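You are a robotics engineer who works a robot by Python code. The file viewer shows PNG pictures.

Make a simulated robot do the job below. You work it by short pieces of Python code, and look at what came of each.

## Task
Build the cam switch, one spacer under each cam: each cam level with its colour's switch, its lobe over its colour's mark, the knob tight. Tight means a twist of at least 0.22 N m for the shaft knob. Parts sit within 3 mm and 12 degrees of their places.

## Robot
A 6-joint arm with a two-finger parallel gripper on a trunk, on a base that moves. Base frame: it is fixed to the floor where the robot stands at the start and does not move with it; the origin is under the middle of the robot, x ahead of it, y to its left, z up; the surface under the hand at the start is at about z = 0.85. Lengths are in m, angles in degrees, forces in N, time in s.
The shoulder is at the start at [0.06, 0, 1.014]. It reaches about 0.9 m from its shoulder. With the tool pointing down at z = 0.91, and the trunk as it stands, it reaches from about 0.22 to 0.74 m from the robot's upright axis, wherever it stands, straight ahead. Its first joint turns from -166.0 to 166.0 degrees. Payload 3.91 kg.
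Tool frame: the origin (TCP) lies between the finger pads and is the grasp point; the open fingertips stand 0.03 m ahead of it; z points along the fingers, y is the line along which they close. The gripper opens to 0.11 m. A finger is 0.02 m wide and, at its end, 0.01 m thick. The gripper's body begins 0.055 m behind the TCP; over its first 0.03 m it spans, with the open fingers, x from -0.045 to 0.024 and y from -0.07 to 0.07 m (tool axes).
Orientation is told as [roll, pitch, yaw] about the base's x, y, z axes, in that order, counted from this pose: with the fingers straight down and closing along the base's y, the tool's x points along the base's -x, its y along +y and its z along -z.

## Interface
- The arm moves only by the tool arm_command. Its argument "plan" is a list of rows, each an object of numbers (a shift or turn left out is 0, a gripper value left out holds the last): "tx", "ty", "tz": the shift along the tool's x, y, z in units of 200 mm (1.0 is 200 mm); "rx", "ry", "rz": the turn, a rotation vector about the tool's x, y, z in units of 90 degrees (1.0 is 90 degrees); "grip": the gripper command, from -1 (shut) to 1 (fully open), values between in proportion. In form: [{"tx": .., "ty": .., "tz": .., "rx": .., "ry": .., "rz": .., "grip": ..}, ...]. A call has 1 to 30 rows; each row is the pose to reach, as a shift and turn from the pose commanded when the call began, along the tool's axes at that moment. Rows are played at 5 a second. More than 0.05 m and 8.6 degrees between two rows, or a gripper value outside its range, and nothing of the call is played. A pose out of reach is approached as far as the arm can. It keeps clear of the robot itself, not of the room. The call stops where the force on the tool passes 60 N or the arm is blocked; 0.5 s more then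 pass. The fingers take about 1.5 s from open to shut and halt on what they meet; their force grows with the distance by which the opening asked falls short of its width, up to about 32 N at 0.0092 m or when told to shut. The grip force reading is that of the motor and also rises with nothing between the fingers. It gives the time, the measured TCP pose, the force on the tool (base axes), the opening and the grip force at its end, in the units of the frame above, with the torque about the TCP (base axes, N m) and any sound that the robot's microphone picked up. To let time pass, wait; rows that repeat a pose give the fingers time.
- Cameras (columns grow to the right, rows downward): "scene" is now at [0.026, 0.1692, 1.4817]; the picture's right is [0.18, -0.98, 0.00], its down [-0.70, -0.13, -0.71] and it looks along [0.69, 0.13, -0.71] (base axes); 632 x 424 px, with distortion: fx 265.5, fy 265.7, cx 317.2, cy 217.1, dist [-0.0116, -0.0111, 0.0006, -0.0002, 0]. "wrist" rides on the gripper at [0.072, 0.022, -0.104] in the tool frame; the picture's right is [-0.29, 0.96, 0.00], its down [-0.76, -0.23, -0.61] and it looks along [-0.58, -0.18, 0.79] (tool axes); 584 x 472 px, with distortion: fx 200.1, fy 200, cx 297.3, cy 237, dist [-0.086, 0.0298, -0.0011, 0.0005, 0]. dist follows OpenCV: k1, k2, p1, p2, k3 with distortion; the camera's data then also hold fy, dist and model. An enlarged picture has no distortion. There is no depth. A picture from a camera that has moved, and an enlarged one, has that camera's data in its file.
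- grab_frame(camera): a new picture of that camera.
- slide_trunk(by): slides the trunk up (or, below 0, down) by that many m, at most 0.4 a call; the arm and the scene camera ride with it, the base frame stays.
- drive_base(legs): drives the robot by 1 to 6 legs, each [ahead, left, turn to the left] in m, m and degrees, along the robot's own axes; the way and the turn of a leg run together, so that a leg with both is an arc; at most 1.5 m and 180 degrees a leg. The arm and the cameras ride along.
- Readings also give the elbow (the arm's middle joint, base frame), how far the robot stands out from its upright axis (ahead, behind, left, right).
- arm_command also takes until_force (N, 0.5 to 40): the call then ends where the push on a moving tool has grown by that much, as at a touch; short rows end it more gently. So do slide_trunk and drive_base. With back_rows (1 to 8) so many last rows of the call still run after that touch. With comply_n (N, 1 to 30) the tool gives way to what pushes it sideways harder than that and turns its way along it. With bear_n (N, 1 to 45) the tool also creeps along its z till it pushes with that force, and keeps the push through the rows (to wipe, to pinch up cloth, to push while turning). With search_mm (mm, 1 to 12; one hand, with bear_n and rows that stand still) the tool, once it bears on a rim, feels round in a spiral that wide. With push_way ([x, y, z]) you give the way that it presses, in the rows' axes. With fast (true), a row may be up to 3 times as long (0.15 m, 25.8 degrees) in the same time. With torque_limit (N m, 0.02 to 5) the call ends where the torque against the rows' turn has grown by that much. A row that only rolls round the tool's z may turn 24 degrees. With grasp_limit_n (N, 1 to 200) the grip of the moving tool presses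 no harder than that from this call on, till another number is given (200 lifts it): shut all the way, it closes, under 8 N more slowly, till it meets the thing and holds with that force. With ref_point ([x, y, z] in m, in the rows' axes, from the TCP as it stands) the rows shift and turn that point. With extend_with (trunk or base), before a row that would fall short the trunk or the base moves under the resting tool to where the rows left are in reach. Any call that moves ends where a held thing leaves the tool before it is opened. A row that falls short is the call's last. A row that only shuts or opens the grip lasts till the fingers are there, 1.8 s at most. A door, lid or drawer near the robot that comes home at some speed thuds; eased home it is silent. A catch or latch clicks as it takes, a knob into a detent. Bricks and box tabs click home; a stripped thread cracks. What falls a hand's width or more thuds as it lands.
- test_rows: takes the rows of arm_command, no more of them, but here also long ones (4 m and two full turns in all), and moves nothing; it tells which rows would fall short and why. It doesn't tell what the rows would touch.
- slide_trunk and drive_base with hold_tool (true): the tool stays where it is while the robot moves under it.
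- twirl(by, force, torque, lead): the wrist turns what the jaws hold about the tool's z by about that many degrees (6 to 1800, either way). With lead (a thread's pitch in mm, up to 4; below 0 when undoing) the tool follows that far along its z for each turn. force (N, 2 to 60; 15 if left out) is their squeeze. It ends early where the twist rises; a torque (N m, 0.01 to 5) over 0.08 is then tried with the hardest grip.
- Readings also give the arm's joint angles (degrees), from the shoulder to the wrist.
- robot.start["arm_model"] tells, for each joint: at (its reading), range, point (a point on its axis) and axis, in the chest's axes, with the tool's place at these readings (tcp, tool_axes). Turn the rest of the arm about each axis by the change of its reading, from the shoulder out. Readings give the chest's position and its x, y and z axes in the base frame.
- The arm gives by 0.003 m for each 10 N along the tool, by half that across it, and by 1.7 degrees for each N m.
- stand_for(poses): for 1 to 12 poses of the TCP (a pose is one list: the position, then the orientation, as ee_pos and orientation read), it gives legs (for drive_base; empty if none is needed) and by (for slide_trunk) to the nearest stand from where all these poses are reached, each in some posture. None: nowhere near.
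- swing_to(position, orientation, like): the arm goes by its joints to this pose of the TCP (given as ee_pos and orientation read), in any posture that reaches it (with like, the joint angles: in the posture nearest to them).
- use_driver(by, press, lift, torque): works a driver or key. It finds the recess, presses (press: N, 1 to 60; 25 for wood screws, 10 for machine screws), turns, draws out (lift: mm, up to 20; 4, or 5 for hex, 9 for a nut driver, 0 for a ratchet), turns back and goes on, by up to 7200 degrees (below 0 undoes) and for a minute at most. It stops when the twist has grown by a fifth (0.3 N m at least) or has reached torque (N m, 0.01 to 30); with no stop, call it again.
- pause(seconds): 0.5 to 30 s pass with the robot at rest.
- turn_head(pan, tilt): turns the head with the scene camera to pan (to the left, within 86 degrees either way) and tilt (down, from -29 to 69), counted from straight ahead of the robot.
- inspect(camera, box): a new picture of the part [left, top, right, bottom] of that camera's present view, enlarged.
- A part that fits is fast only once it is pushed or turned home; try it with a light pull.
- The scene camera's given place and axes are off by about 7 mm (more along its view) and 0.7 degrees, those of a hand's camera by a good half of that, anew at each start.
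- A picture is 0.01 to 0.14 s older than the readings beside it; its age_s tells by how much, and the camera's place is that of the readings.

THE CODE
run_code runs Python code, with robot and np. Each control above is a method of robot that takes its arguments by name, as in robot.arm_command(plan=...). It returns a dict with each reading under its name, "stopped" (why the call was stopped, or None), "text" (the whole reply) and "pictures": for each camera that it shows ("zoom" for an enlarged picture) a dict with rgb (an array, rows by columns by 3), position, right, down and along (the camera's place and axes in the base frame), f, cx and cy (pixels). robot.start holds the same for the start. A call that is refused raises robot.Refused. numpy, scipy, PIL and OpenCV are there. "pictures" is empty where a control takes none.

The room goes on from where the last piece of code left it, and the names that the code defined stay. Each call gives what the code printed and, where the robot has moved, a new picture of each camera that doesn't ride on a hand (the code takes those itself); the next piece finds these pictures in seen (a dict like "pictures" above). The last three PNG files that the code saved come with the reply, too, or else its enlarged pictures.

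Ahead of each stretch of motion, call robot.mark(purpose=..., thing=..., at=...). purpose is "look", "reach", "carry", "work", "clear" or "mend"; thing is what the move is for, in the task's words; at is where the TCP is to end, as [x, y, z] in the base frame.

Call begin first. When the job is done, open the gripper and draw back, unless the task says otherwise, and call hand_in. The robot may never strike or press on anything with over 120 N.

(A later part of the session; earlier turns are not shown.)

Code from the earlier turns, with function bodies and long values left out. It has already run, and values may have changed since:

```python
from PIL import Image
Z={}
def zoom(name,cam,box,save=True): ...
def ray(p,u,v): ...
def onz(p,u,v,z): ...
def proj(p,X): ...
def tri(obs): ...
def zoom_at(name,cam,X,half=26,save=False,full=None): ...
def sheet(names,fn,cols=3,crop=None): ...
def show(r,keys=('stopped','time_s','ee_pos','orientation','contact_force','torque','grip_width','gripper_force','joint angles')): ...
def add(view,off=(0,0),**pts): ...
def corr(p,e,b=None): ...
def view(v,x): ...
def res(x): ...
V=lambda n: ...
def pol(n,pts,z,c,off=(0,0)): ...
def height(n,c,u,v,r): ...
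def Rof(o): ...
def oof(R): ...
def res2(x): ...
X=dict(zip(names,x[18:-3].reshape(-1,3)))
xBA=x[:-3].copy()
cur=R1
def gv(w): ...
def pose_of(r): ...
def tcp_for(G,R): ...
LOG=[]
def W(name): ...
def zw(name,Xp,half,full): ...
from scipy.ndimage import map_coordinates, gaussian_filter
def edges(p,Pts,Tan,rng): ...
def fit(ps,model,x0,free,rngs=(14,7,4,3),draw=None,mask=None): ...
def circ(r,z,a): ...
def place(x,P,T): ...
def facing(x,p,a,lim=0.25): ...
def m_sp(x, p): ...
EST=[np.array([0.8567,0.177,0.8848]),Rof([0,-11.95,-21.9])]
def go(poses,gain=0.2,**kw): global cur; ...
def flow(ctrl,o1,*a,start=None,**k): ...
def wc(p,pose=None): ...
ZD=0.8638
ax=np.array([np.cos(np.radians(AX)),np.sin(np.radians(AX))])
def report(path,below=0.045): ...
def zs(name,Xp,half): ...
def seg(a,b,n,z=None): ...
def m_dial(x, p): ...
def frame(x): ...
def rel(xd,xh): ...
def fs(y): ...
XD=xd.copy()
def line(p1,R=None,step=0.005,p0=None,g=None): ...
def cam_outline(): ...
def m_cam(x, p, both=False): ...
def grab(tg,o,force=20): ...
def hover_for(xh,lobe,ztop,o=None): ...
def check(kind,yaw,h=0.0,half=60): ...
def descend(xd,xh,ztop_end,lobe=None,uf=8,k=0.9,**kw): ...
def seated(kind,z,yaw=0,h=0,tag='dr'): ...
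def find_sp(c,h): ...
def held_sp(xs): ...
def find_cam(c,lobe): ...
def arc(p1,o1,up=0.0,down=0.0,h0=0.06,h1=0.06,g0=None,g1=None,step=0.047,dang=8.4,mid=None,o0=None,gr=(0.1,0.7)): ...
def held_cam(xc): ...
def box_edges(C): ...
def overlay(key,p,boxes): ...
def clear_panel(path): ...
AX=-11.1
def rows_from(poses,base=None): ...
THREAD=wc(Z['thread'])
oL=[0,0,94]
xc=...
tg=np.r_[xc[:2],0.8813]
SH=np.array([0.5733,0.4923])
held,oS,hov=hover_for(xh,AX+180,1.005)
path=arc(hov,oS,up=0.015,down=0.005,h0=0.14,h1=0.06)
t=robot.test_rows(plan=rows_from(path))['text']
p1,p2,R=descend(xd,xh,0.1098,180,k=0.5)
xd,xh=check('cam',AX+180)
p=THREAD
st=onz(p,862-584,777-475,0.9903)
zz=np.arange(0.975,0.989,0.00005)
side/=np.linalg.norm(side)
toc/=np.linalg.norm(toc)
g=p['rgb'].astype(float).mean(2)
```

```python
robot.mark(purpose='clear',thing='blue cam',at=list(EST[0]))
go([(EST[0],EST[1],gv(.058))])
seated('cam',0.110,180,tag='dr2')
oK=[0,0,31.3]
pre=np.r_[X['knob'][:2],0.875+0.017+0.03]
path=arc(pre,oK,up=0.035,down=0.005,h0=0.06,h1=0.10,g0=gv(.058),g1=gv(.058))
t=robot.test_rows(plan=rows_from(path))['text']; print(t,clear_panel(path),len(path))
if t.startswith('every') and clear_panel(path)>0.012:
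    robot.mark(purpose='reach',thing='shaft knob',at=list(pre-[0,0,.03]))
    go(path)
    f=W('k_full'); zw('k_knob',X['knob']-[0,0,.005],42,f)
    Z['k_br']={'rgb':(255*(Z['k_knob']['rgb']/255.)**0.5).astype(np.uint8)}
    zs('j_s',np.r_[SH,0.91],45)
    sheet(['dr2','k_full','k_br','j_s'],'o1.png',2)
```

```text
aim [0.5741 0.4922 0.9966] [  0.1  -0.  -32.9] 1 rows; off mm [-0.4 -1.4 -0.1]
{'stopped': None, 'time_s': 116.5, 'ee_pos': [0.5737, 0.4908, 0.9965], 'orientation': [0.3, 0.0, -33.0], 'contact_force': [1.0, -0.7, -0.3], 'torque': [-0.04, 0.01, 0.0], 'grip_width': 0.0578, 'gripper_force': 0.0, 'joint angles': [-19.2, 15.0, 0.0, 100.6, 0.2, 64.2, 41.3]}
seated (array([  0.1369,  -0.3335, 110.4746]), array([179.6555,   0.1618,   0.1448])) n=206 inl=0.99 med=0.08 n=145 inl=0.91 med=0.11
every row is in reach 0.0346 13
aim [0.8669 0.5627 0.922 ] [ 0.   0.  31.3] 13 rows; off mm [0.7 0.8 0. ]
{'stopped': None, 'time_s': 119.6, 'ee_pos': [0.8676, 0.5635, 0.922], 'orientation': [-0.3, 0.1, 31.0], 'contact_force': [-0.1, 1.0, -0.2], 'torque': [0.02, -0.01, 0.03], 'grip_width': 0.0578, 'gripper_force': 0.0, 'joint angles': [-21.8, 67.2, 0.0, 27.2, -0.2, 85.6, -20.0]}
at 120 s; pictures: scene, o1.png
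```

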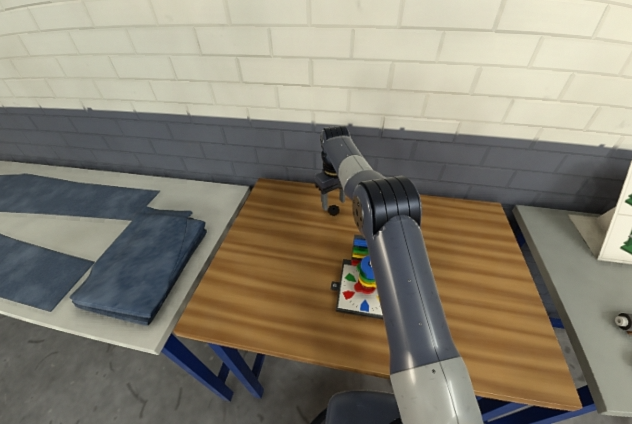

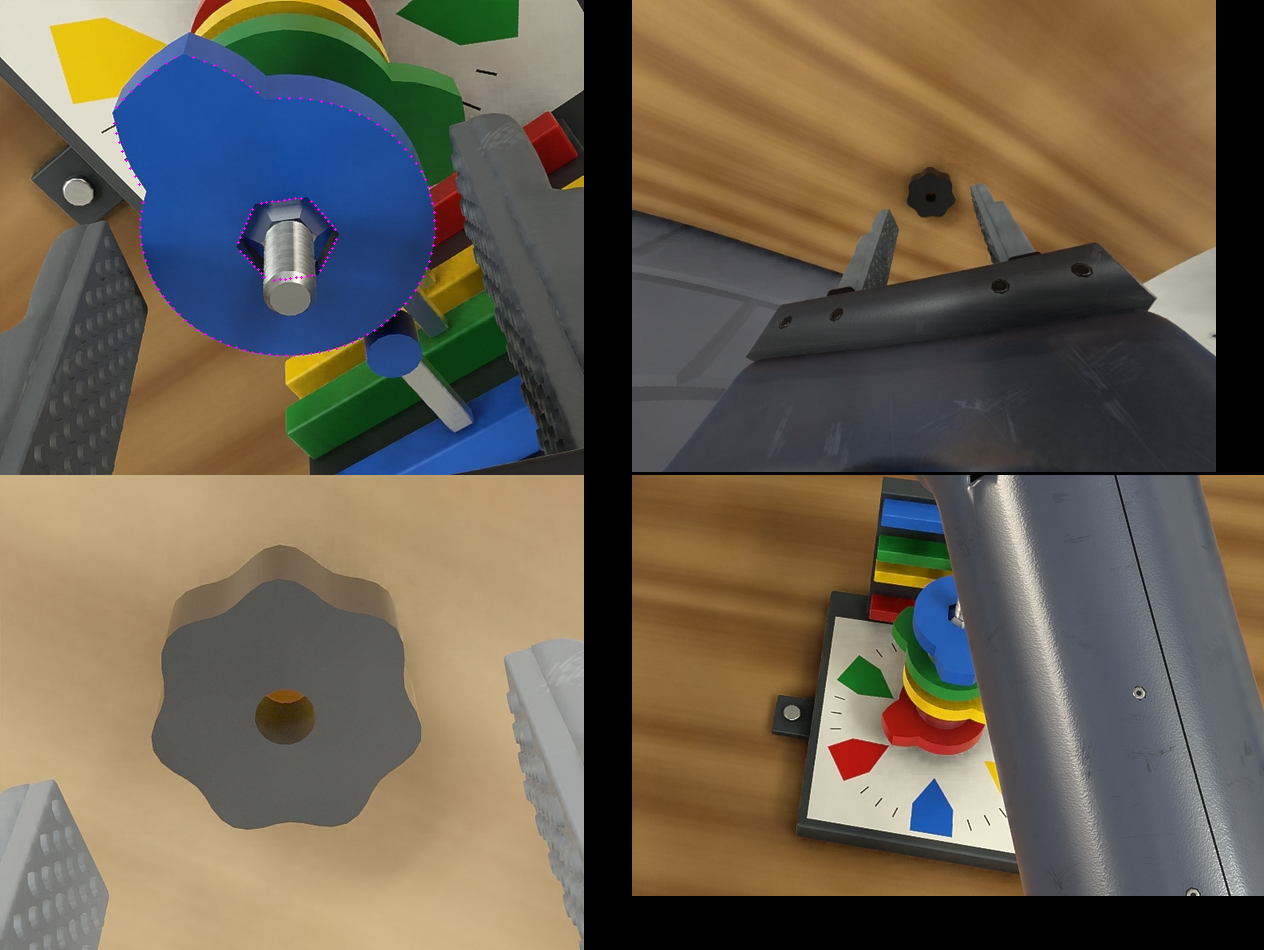

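```python
def m_knob(x,p):  # x,y,z,yaw,rx,ry,R0,A,rh,h
    a=np.linspace(0,2*np.pi,168,endpoint=False)
    pt=lambda a:np.stack([(x[6]+x[7]*np.cos(7*a))*np.cos(a),(x[6]+x[7]*np.cos(7*a))*np.sin(a),0*a],1)
    P=pt(a);T=pt(a+1e-4)-P;T/=np.linalg.norm(T,axis=1)[:,None]; H=circ(x[8],0,a[::4])
    P,T=place(x,np.vstack([P,H[0],P-[0,0,x[9]]]),np.vstack([T,H[1],T]))
    return P,T,np.r_[np.ones(168+42,bool),facing(x,p,a,0.6)]
def br(p):
    q=dict(p); q['rgb']=np.clip(420*(p['rgb']/255.)**0.5-40,0,255).astype(np.uint8); q.pop('_sm',None); return q
p=wc(br(Z['k_knob'])); c0=onz(p,285,716-475,0.8746)
xk,info=fit(p,m_knob,np.r_[c0,-7.3,0,0,.0186,.0014,.0044,.014],[0,1,3,6,7,8,9],rngs=(8,5,3),draw='dr'); print(xk,info, xk[6]+xk[7])
q=view('a_knob',xBA); q2=view('b_knob',xBA)
xk2,info=fit([br(q),br(q2)],m_knob,np.r_[X['knob'],xk[3:]],[0,1,2,3,6,7,8,9],rngs=(8,5,3),draw='dq'); print(xk2,info,xk2[6]+xk2[7])
sheet(['dr','dq'],'o1.png',2)
```

```text
[ 0.8664  0.5615  0.8746 -8.6707  0.      0.      0.0187  0.0012  0.0043  0.014 ] n=259 inl=1.00 med=0.16 0.019976017539969197
[ 0.866   0.5626  0.8758 -8.6332  0.      0.      0.0186  0.0012  0.0042  0.0139] n=508 inl=0.71 med=0.34 0.019872608930344267
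at 120 s; pictures: o1.png
```

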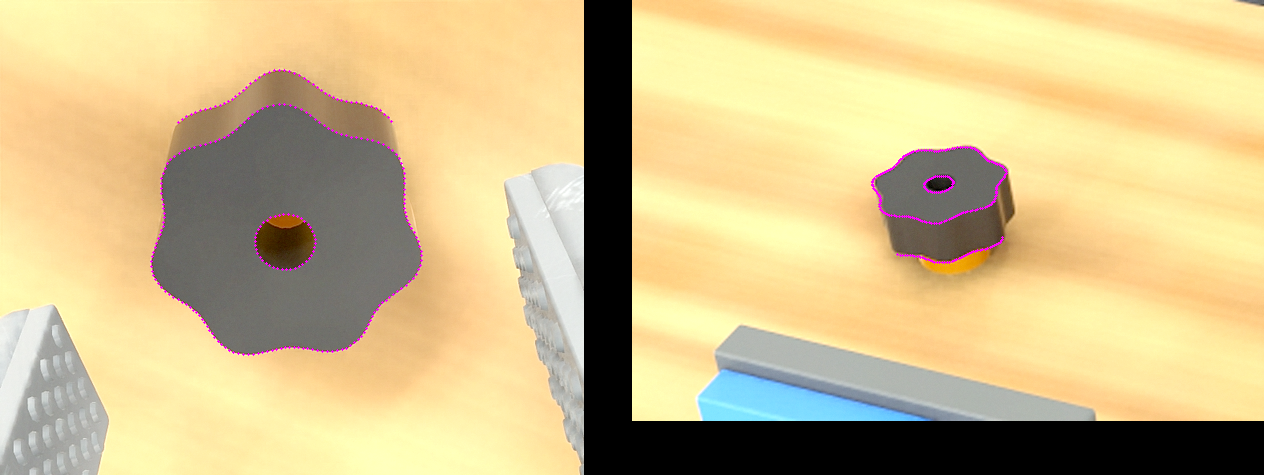

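```python
oK=[0,0,29.9]
tg=np.r_[xk[:2]+[0.0003,0.0001],0.8892]
robot.mark(purpose='reach',thing='shaft knob',at=list(tg))
grab(tg,oK,22)
def knob_fit(x0,tag='dr2',free=(0,1,2,3,4,5),rngs=(14,8)):
    f=W('e_full'); zw('e_k',x0[:3]-[0,0,.005],50,f); p=wc(br(Z['e_k']))
    xh,info=fit(p,m_knob,x0,[0,1,2,3],rngs=rngs); xh,info=fit(p,m_knob,xh,list(free),rngs=(5,3),draw=tag)
    P,R=EST; print('knob',xh[:6],info,'in tool',R.T@(xh[:3]-P)); return xh
xh=knob_fit(xk)
sheet(['e_full','dr2'],'o1.png',2)
```

```text
aim [0.8667 0.5616 0.8892] [ 0.   0.  29.9] 6 rows; off mm [-0.6  1.4 -0.5]
{'stopped': None, 'time_s': 122.2, 'ee_pos': [0.8661, 0.563, 0.8887], 'orientation': [0.1, 0.3, 30.1], 'contact_force': [0.9, 0.8, 0.3], 'torque': [0.0, 0.0, 0.0], 'grip_width': 0.0377, 'gripper_force': 20.0, 'joint angles': [-21.6, 68.7, 0.0, 29.9, 0.0, 81.6, -19.2]}
knob [ 0.8668  0.5617  0.8745 -9.3263 -0.0001 -0.1096] n=245 inl=0.95 med=0.14 in tool [-0.0001 -0.0003  0.0146]
at 122 s; pictures: scene, o1.png
```

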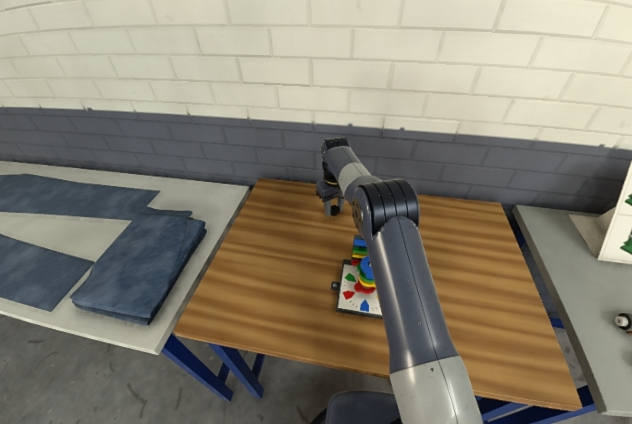

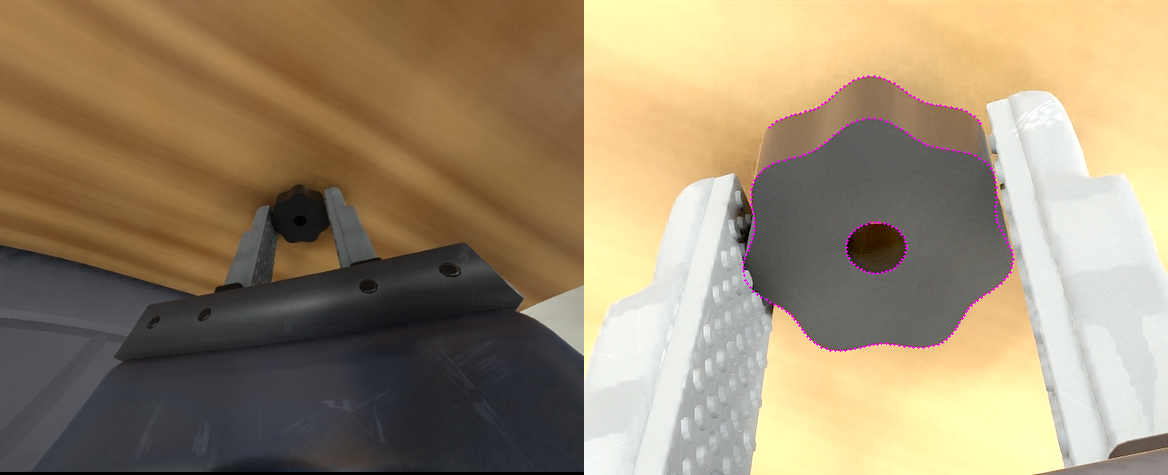

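```python
SH=np.array([0.5735,0.4923]); kyaw=xh[3]-oof(EST[1])[2]; XK=xh.copy()
held,oS,hov=hover_for(xh,0,1.020,o=[0,0,105])
path=arc(hov,oS,up=0.015,down=0.006,h0=0.14,h1=0.06); t=robot.test_rows(plan=rows_from(path))['text']; print(t,clear_panel(path),len(path)); report(path,0.04)
assert t.startswith('every') and clear_panel(path)>0.025
robot.mark(purpose='carry',thing='shaft knob',at=list(hov))
go(path)
def check_knob():
    P,R=EST; x0=XK.copy(); x0[:3]=P+R@held; x0[3]=kyaw+oof(R)[2]
    xh=knob_fit(x0,rngs=(8,5))
    zw('g_dial',np.r_[SH,ZD+.01],95,Z['e_full'])
    xd,i1=fit(wc(Z['g_dial']),m_dial,XD,list(range(6)),rngs=(8,4,3),draw='dr'); print('dial',xd[:6],i1); print('rel',rel(xd,xh))
    zs('k_s',np.r_[SH,0.995],22)
    sheet(['dr','dr2','k_s','e_full'],'o1.png',2); return xd,xh
xd,xh=check_knob()
```

```text
every row is in reach 0.03 14
  n 0.274 t 0.124 z 0.869 yaw 30 None
  n 0.265 t 0.120 z 0.909 yaw 35 None
  n 0.245 t 0.111 z 0.938 yaw 42 None
  n 0.223 t 0.101 z 0.960 yaw 49 None
  n 0.199 t 0.090 z 0.978 yaw 56 None
  n 0.175 t 0.079 z 0.991 yaw 64 None
  n 0.150 t 0.068 z 1.003 yaw 71 None
  n 0.124 t 0.056 z 1.012 yaw 79 None
  n 0.096 t 0.043 z 1.019 yaw 86 None
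  n 0.066 t 0.030 z 1.023 yaw 93 None
  n 0.033 t 0.015 z 1.024 yaw 100 None
  n 0.007 t 0.003 z 1.015 yaw 105 None
  n -0.000 t -0.000 z 1.000 yaw 105 None
  n -0.000 t -0.000 z 0.995 yaw 105 None
aim [0.5732 0.4921 1.0346] [  0.   0. 105.] 14 rows; off mm [ 0.4  0.8 -1.2]
{'stopped': None, 'time_s': 125.9, 'ee_pos': [0.5736, 0.4929, 1.0334], 'orientation': [0.0, 0.1, 105.0], 'contact_force': [0.1, 0.5, -0.6], 'torque': [-0.02, -0.01, 0.01], 'grip_width': 0.0377, 'gripper_force': 19.7, 'joint angles': [-19.5, 12.2, 0.0, 96.6, -0.1, 71.1, -96.2]}
knob [ 0.5736  0.4925  1.0196 65.7343  0.3301  0.0255] n=235 inl=0.92 med=0.16 in tool [-0.0001 -0.0003  0.0147]
dial [  0.5729   0.4934   0.864  -11.0671   0.1215  -0.0106] n=176 inl=0.94 med=0.08
rel (array([  0.8368,  -0.4149, 155.5972]), array([76.8012,  0.0755,  0.1978]))
at 126 s; pictures: scene, o1.png
```

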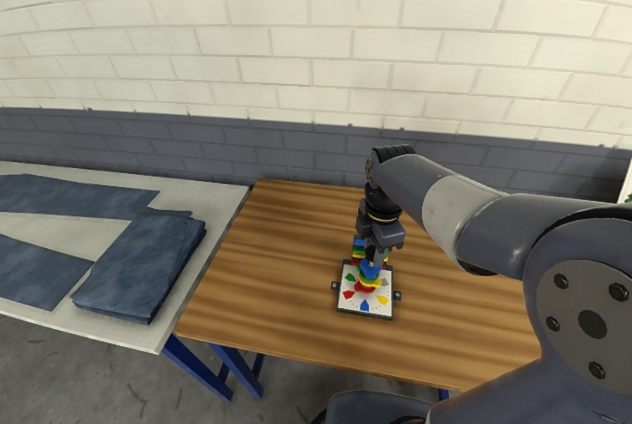

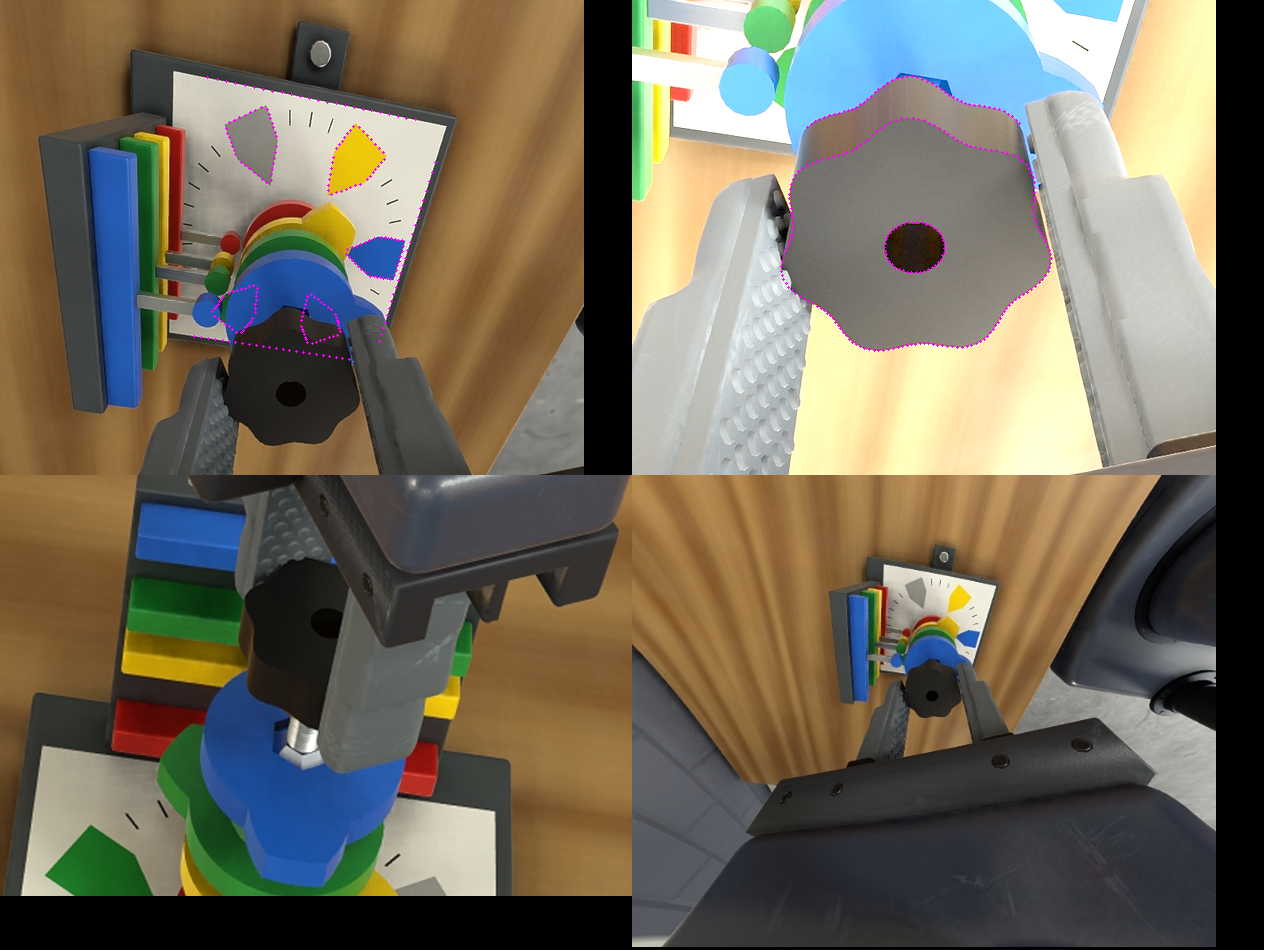

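```python
p1,p2,R=descend(xd,xh,0.137,k=0.7); p1[2]+=0.0015
robot.mark(purpose='carry',thing='shaft knob',at=list(p2+[0,0,.008]))
go(line(p1,R,step=.006)+line(p2,R,p0=p1,step=.0018),until_force=4)
print(cur['text'])
xd,xh=check_knob()
```

```text
aim [0.5728 0.4928 1.0157] [  0.   0. 105.] 10 rows; off mm [ 0.1 -1.2  2.8]
{'stopped': "stopped in row 10: the force on the tool changed by as much as was asked; the commanded pose now lies on the row's line, as far along as the tool got", 'time_s': 128.4, 'ee_pos': [0.5729, 0.4916, 1.0185], 'orientation': [-0.1, 0.0, 105.1], 'contact_force': [2.2, 1.5, -1.4], 'torque': [0.03, -0.02, -0.01], 'grip_width': 0.0377, 'gripper_force': 19.9, 'joint angles': [-19.5, 13.1, 0.0, 98.4, 0.0, 68.3, -96.3]}
time_s: 128.4
ee_pos: [0.5729, 0.4916, 1.0185]
orientation: [-0.1, 0.0, 105.1]
contact_force: [2.2, 1.5, -1.4]
torque: [0.03, -0.02, -0.01]
grip_width: 0.0377
gripper_force: 19.9
joint angles: [-19.5, 13.1, 0.0, 98.4, 0.0, 68.3, -96.3]
elbow: [0.2729, 0.4466, 1.3769]
joints allow a turn about the tool's z of: [260.0, -70.0]
trunk travel left (down, up): [-0.454, 0.136]
robot x, y, heading: [0.1607
time_s: 128.4
ee_pos: [0.5729, 0.4916, 1.0185]
orientation: [-0.1, 0.0, 105.1]
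contact_force: [2.2, 1.5, -1.4]
torque: [0.03, -0.02, -0.01]
grip_width: 0.0377
gripper_force: 19.9
joint angles: [-19.5, 13.1, 0.0, 98.4, 0.0, 68.3, -96.3]
elbow: [0.2729, 0.4466, 1.3769]
joints allow a turn about the tool's z of: [260.0, -70.0]
trunk travel left (down, up): [-0.454, 0.136]
robot x, y, heading: [0.1607, 0.4467, -10.8]
stands out: [0.456, 0.296, 0.296, 0.296]
chest position: [0.1627, 0.45, 1.0142]
chest axes: [[0.9824, -0.1865, -0.0005], [0.1865, 0.9824, -0.0009], [0.0007, 0.0008, 1.0]]
head pan, tilt: [10.5, 45.1]
stopped in row 10: the force on the tool changed by as much as was asked; the commanded pose now lies on the row's line, as far along as the tool got
knob [ 0.5732  0.4919  1.0036 65.2164  0.1375  0.0238] n=236 inl=0.95 med=0.13 in tool [-0.0003 -0.0004  0.0149]
dial [  0.573    0.4921   0.8633 -10.9321   0.0524   0.0055] n=171 inl=0.94 med=0.07
rel (array([  0.1399,   0.0288, 140.3548]), array([76.1485,  0.0341,  0.0802]))
at 128 s; pictures: scene, o1.png
```

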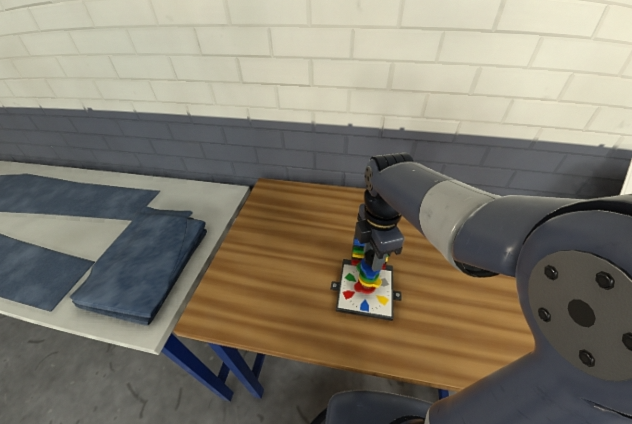

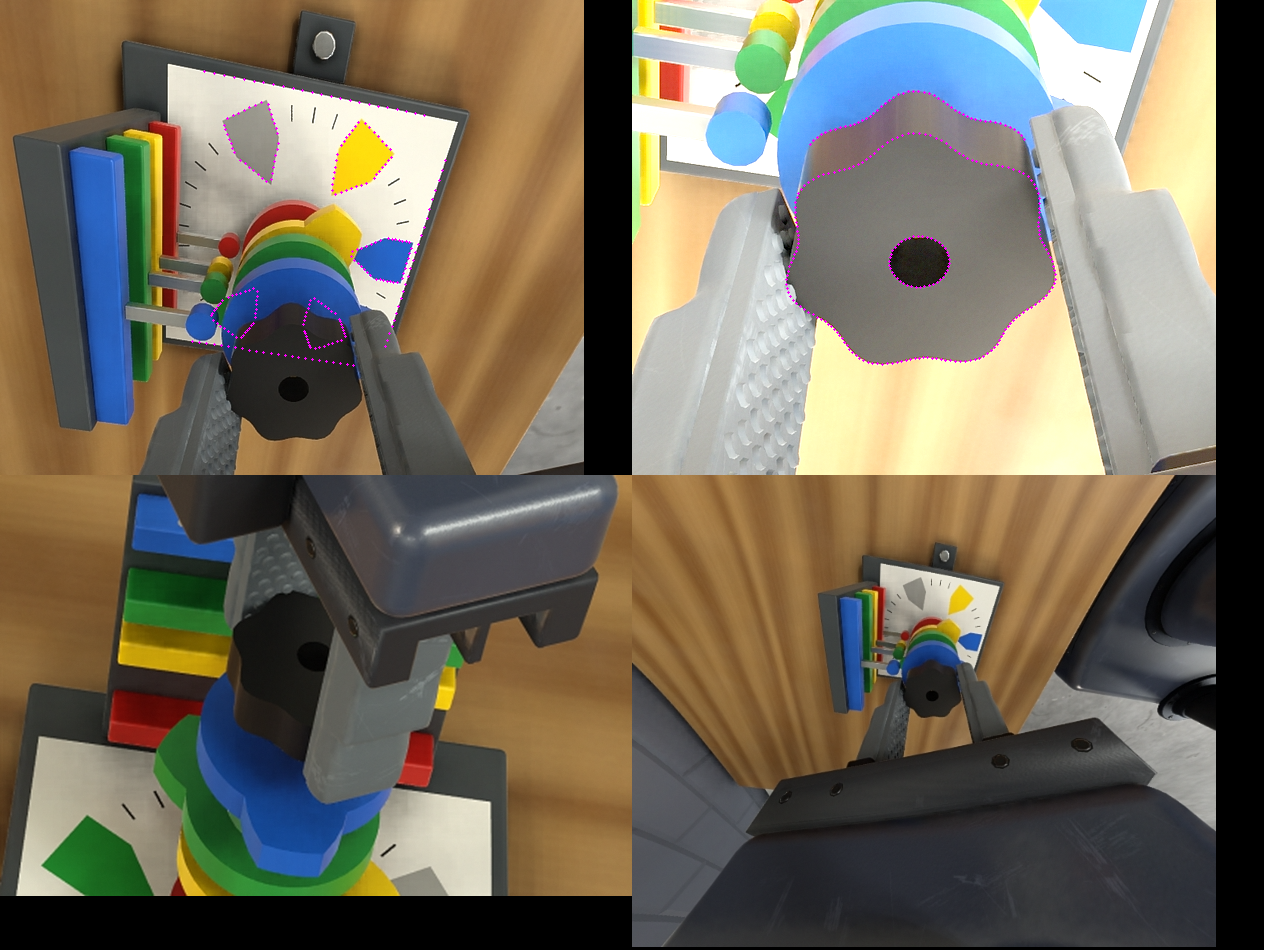

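```python
robot.mark(purpose='work',thing='shaft knob',at=list(EST[0]-[0,0,.005]))
cur=robot.arm_command(plan=[{'rz':a/90} for a in np.linspace(0,248,12)[1:]],bear_n=4,torque_limit=0.2); LOG.append(cur)
print(cur['text'])
EST[:]=pose_of(cur)
xd,xh=check_knob()
```

```text
time_s: 131.3
ee_pos: [0.5727, 0.4932, 1.0179]
orientation: [-0.1, 0.1, -142.9]
contact_force: [1.8, 4.3, 3.5]
torque: [0.02, 0.05, 0.02]
grip_width: 0.0377
gripper_force: 19.6
joint angles: [-19.4, 13.2, 0.0, 98.5, 0.2, 68.2, 151.5]
elbow: [0.2751, 0.4422, 1.3751]
joints allow a turn about the tool's z of: [20.0, -320.0]
trunk travel left (down, up): [-0.454, 0.136]
robot x, y, heading: [0.1607, 0.4467, -10.7]
stands out: [0.485, 0.296, 0.296, 0.296]
chest position: [0.1624, 0.4502, 1.0143]
chest axes: [[0.9825, -0.1865, -0.0003], [0.1865, 0.9825, -0.001], [0.0005, 0.001, 1.0]]
head pan, tilt: [10.5, 45.1]
knob [   0.5723    0.4934    1.0031 -182.8157    0.0496    0.0308] n=248 inl=0.94 med=0.14 in tool [-0.0002 -0.0004  0.0148]
dial [  0.5722   0.4933   0.8636 -11.1609  -0.0555   0.1435] n=170 inl=0.88 med=0.08
rel (array([ -0.2464,  -0.0874, 139.5264]), array([-171.6546,   -0.0902,    0.1249]))
at 131 s; pictures: scene, o1.png
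```

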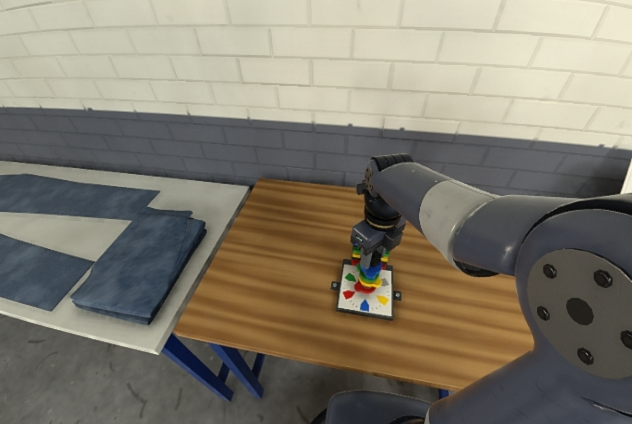

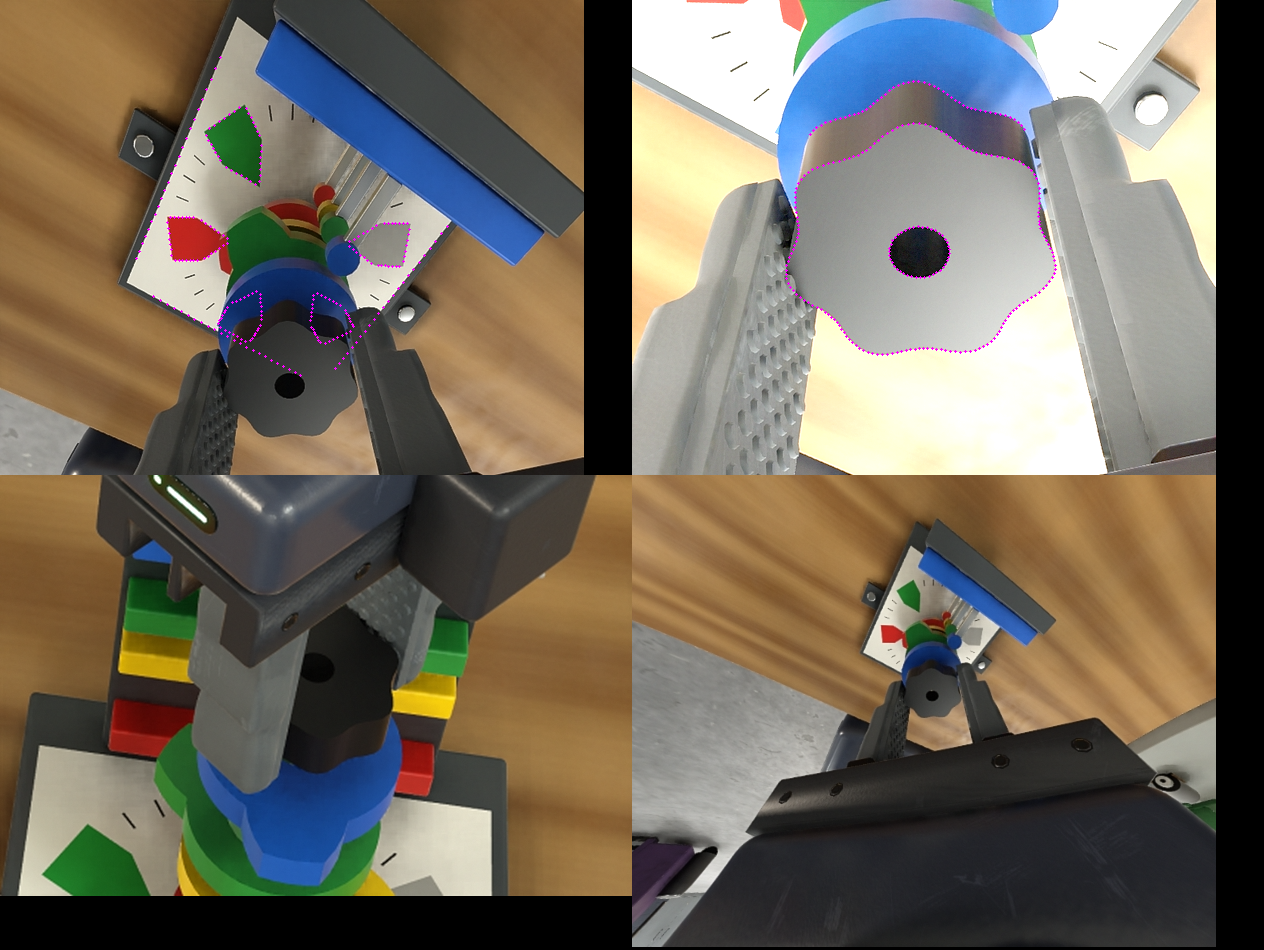

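```python
robot.mark(purpose='work',thing='shaft knob',at=list(EST[0]-[0,0,.0045]))
cur=robot.twirl(by=1800,force=15,torque=0.33,lead=1.25); LOG.append(cur)
print(cur['text'])
EST[:]=pose_of(cur)
def knob_any(ztop):
    P,R=EST; f=W('e_full'); zw('e_k',np.r_[SH,ztop-.005],50,f); p=wc(br(Z['e_k'])); best=None
    zw('g_dial',np.r_[SH,ZD+.01],95,f)
    xd,i1=fit(wc(Z['g_dial']),m_dial,XD,list(range(6)),rngs=(8,4,3),draw='dr')
    for y in np.arange(0,51,8.5):
        x0=XK.copy(); x0[:3]=np.r_[xd[:2],xd[2]+ztop-ZD]; x0[3]=y; x0[4:6]=0
        xh,info=fit(p,m_knob,x0,[0,1,2,3],rngs=(12,7,4)); sc=int(info.split()[0][2:])*float(info.split()[1][4:])
        if best is None or sc>best[0]: best=(sc,xh)
    xh,info=fit(p,m_knob,best[1],list(range(6)),rngs=(4,3),draw='dr2')
    print('knob',xh[:6],info,R.T@(xh[:3]-P)); print('dial',xd[:6],i1); print('rel',rel(xd,xh))
    zs('k_s',np.r_[SH,0.985],22); sheet(['dr','dr2','k_s','e_full'],'o1.png',2); return xd,xh
xd,xh=knob_any(0.999)
```

```text
time_s: 193.5
ee_pos: [0.5735, 0.4924, 1.0136]
orientation: [-0.4, 0.2, 21.9]
contact_force: [0.7, 0.3, 0.1]
mean force: [-0.46, -0.52, 0.54]
torque: [-0.03, -0.01, 0.01]
grip_width: 0.0579
gripper_force: 0.1
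joint angles: [-19.8, 13.8, 0.0, 98.6, -0.4, 67.7, -12.5]
elbow: [0.2822, 0.4487, 1.3747]
trunk travel left (down, up): [-0.454, 0.136]
robot x, y, heading: [0.1607, 0.4467, -10.7]
stands out: [0.447, 0.296, 0.296, 0.296]
chest position: [0.1624, 0.4498, 1.0143]
chest axes: [[0.9825, -0.1865, -0.0003], [0.1865, 0.9825, -0.0007], [0.0005, 0.0006, 1.0]]
head pan, tilt: [10.5, 45.1]
fingers rolled: 1275.0
strokes: 10
stopped: the twist at the wrist rose to the torque asked for
knob [ 0.5729  0.4918  0.9986 39.4019  0.1575 -0.1169] n=257 inl=0.99 med=0.17 [ 0.0007 -0.0002  0.015 ]
dial [  0.573    0.4921   0.8633 -10.8508   0.0898  -0.2379] n=224 inl=0.97 med=0.08
rel (array([  0.4285,   0.056 , 135.3599]), array([50.2524,  0.1315,  0.0438]))
at 194 s; pictures: scene, o1.png
```

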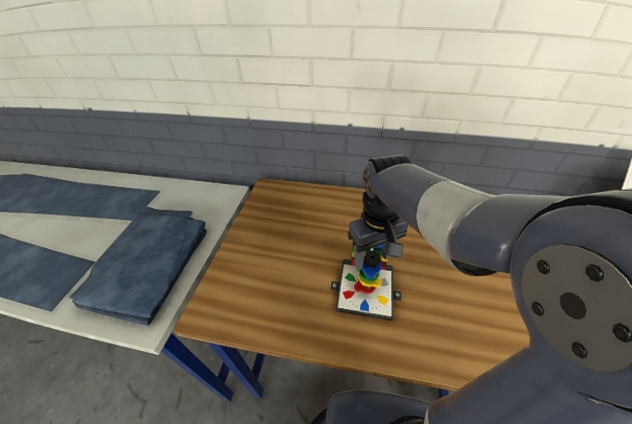

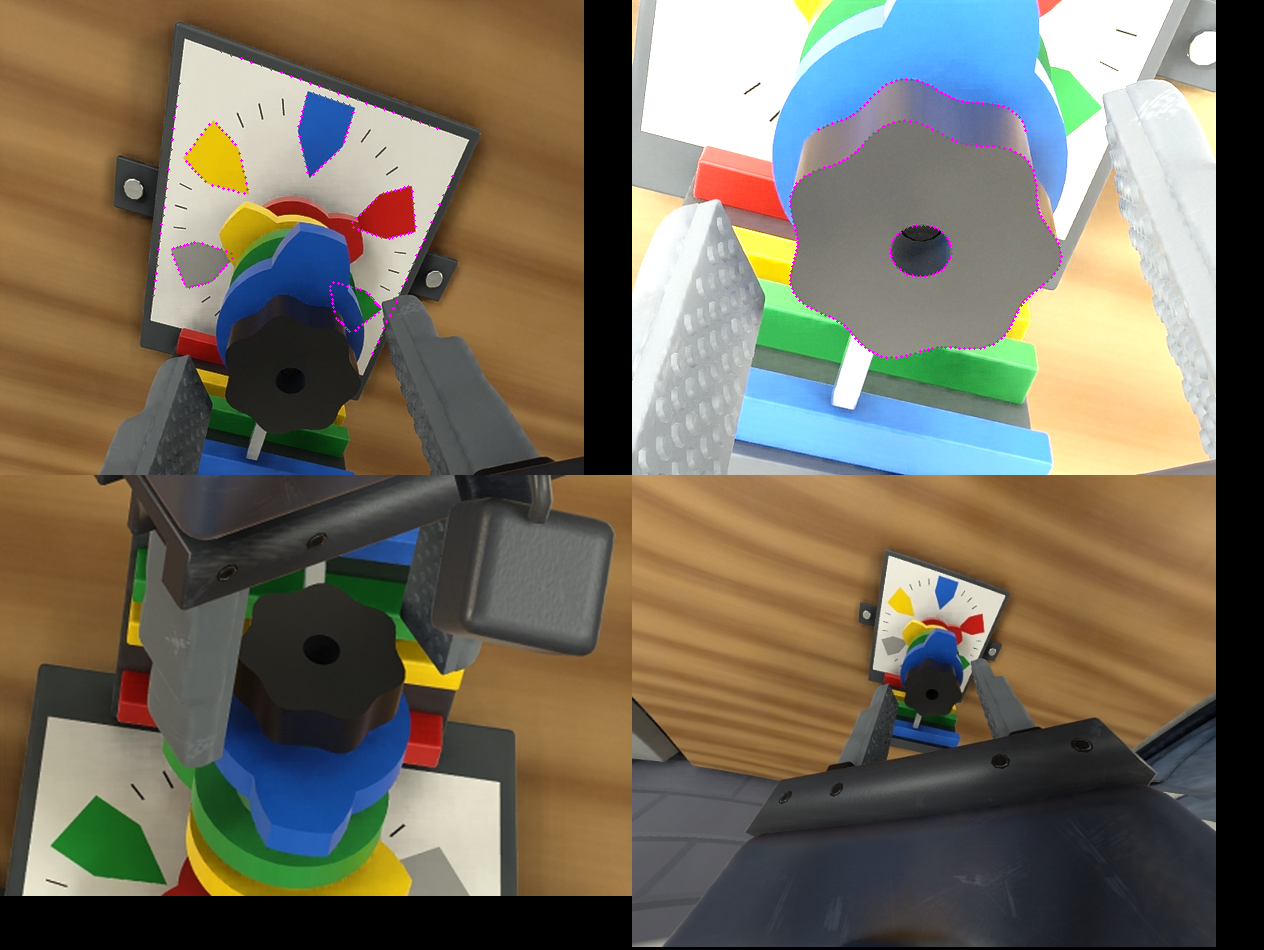

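```python
end=np.array([0.555,0.34,1.13])
path=arc(end,[0,0,21.9],up=0.035,down=0.0,h0=0.07,h1=0.0,g0=gv(.058),g1=1.0)
t=robot.test_rows(plan=rows_from(path))['text']; print(t,clear_panel(path)); assert t.startswith('every')
robot.mark(purpose='clear',thing='shaft knob',at=list(end))
go(path)
f=W('z_full'); zw('z_w',np.r_[SH+0.01*ax,0.935],95,f); zw('z_d',np.r_[SH,0.89],110,f); zs('z_s',np.r_[SH,0.92],42)
xd,i1=fit(wc(Z['z_d']),m_dial,XD,list(range(6)),rngs=(8,4,3)); print(xd[:6],i1)
for n,z,y in(('red',.0245,120),('yellow',.061,240),('green',.080,60),('blue',.1105,180)):
    xh,i2=fit(wc(Z['z_w']),m_cam,np.r_[xd[:3]+[0,0,z],AX+y,0,0,.0085,0],[2,3],rngs=(5,3),draw='dz'); print(n,rel(xd,xh),i2)
print('roller tops',[round((X[k][2]-X['tb'][2])*1000,1) for k in('rr','ry','rg','rb')])
print([ (r['time_s'],k,r[k]) for r in LOG for k in r if 'sound' in k.lower() or 'hear' in k.lower()])
sheet(['z_w','dz','z_s','z_full'],'o1.png',2)
```

```text
every row is in reach 0.0354
aim [0.555 0.34  1.13 ] [ 0.   0.  21.9] 8 rows; off mm [-0.2 -0.8 -0.8]
{'stopped': None, 'time_s': 195.5, 'ee_pos': [0.5548, 0.3392, 1.1292], 'orientation': [-0.1, -0.1, 21.7], 'contact_force': [-0.1, 0.8, -0.1], 'torque': [0.0, 0.0, 0.01], 'grip_width': 0.1098, 'gripper_force': 0.2, 'joint angles': [5.7, 6.5, 0.0, 86.0, 0.1, 87.4, -38.3]}
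[  0.5742   0.4918   0.8641 -11.0622   0.0546   0.0801] n=199 inl=0.96 med=0.07
red (array([-0.0388,  0.0167, 24.9656]), array([122.2485,  -0.0891,  -0.0382])) n=102 inl=0.57 med=0.84
yellow (array([-0.0946,  0.0406, 60.8032]), array([-121.7074,   -0.0891,   -0.0382])) n=87 inl=0.60 med=0.67
green (array([-0.1251,  0.0537, 80.4411]), array([54.3736, -0.0891, -0.0382])) n=69 inl=0.62 med=0.43
blue (array([ -0.1716,   0.0736, 110.3331]), array([-179.5599,   -0.0891,   -0.0382])) n=59 inl=0.64 med=0.43
roller tops [np.float64(24.1), np.float64(61.0), np.float64(79.3), np.float64(109.4)]
[]
at 196 s; pictures: scene, o1.png
```

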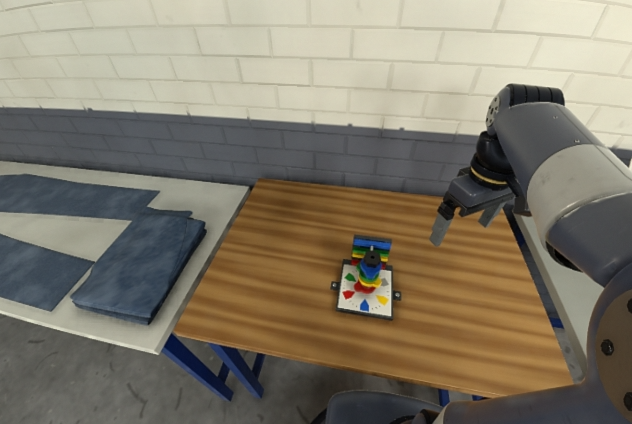

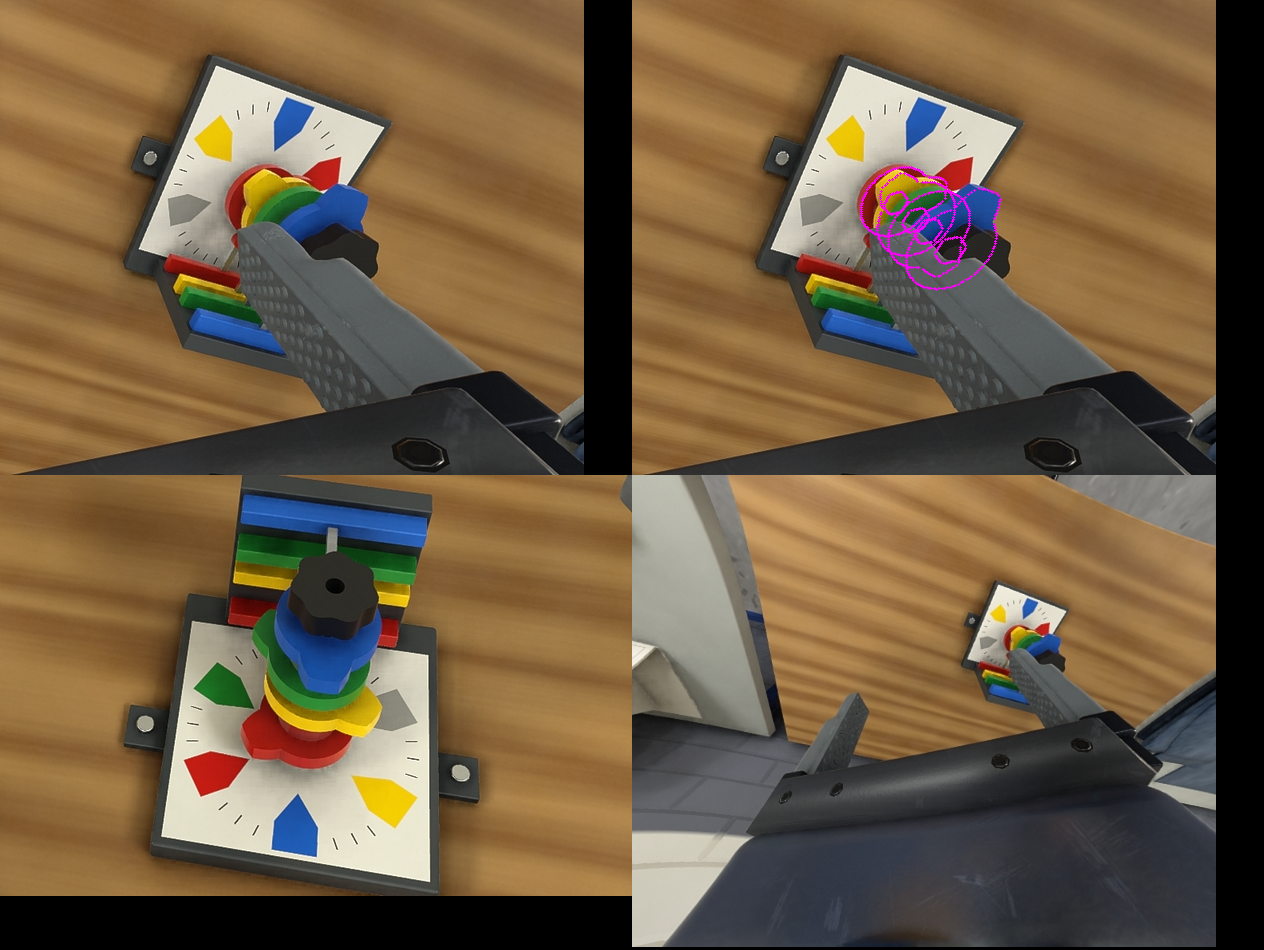

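```python
zs('z_s2',np.r_[SH,0.93],22); q=corr(Z['z_s'],xBA[:6]); q2=corr(Z['z_s2'],xBA[:6])
xd,i1=fit(q,m_dial,XD,list(range(6)),rngs=(8,4,3)); print(xd[:6],i1)
for n,z,y in(('red',.0245,120),('yellow',.061,240),('green',.080,60),('blue',.1105,180)):
    xh,i2=fit(q2,m_cam,np.r_[xd[:3]+[0,0,z],AX+y,0,0,.0085,0],[2,3],rngs=(5,3),draw='dz'); print(n,rel(xd,xh),i2)
sheet(['z_s2','dz'],'o1.png',2)
```

```text
[  0.5744   0.4926   0.8637 -11.025   -0.1405  -0.1089] n=243 inl=0.98 med=0.08
red (array([ 0.0568, -0.0497, 24.3394]), array([120.8703,   0.1338,   0.1171])) n=70 inl=0.76 med=0.52
yellow (array([ 0.1401, -0.1226, 59.9796]), array([-120.2226,    0.1338,    0.1171])) n=77 inl=0.82 med=0.25
green (array([ 0.1842, -0.1612, 78.9056]), array([60.0049,  0.1338,  0.1171])) n=78 inl=0.55 med=0.89
blue (array([  0.2565,  -0.2244, 109.8342]), array([-179.9507,    0.1338,    0.1171])) n=69 inl=0.75 med=0.67
at 196 s; pictures: o1.png
```

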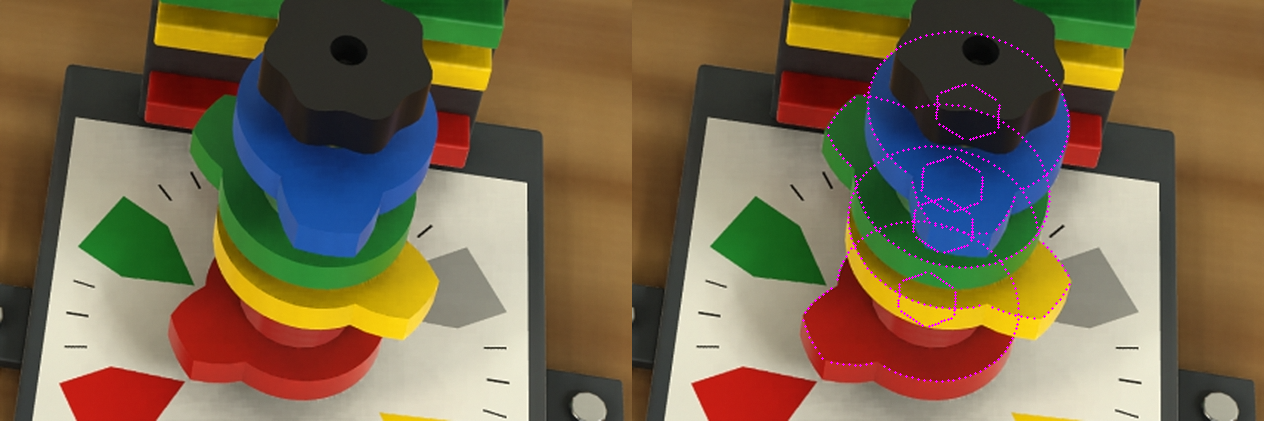

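Request:
hand_in()

```text
Handed in.
```

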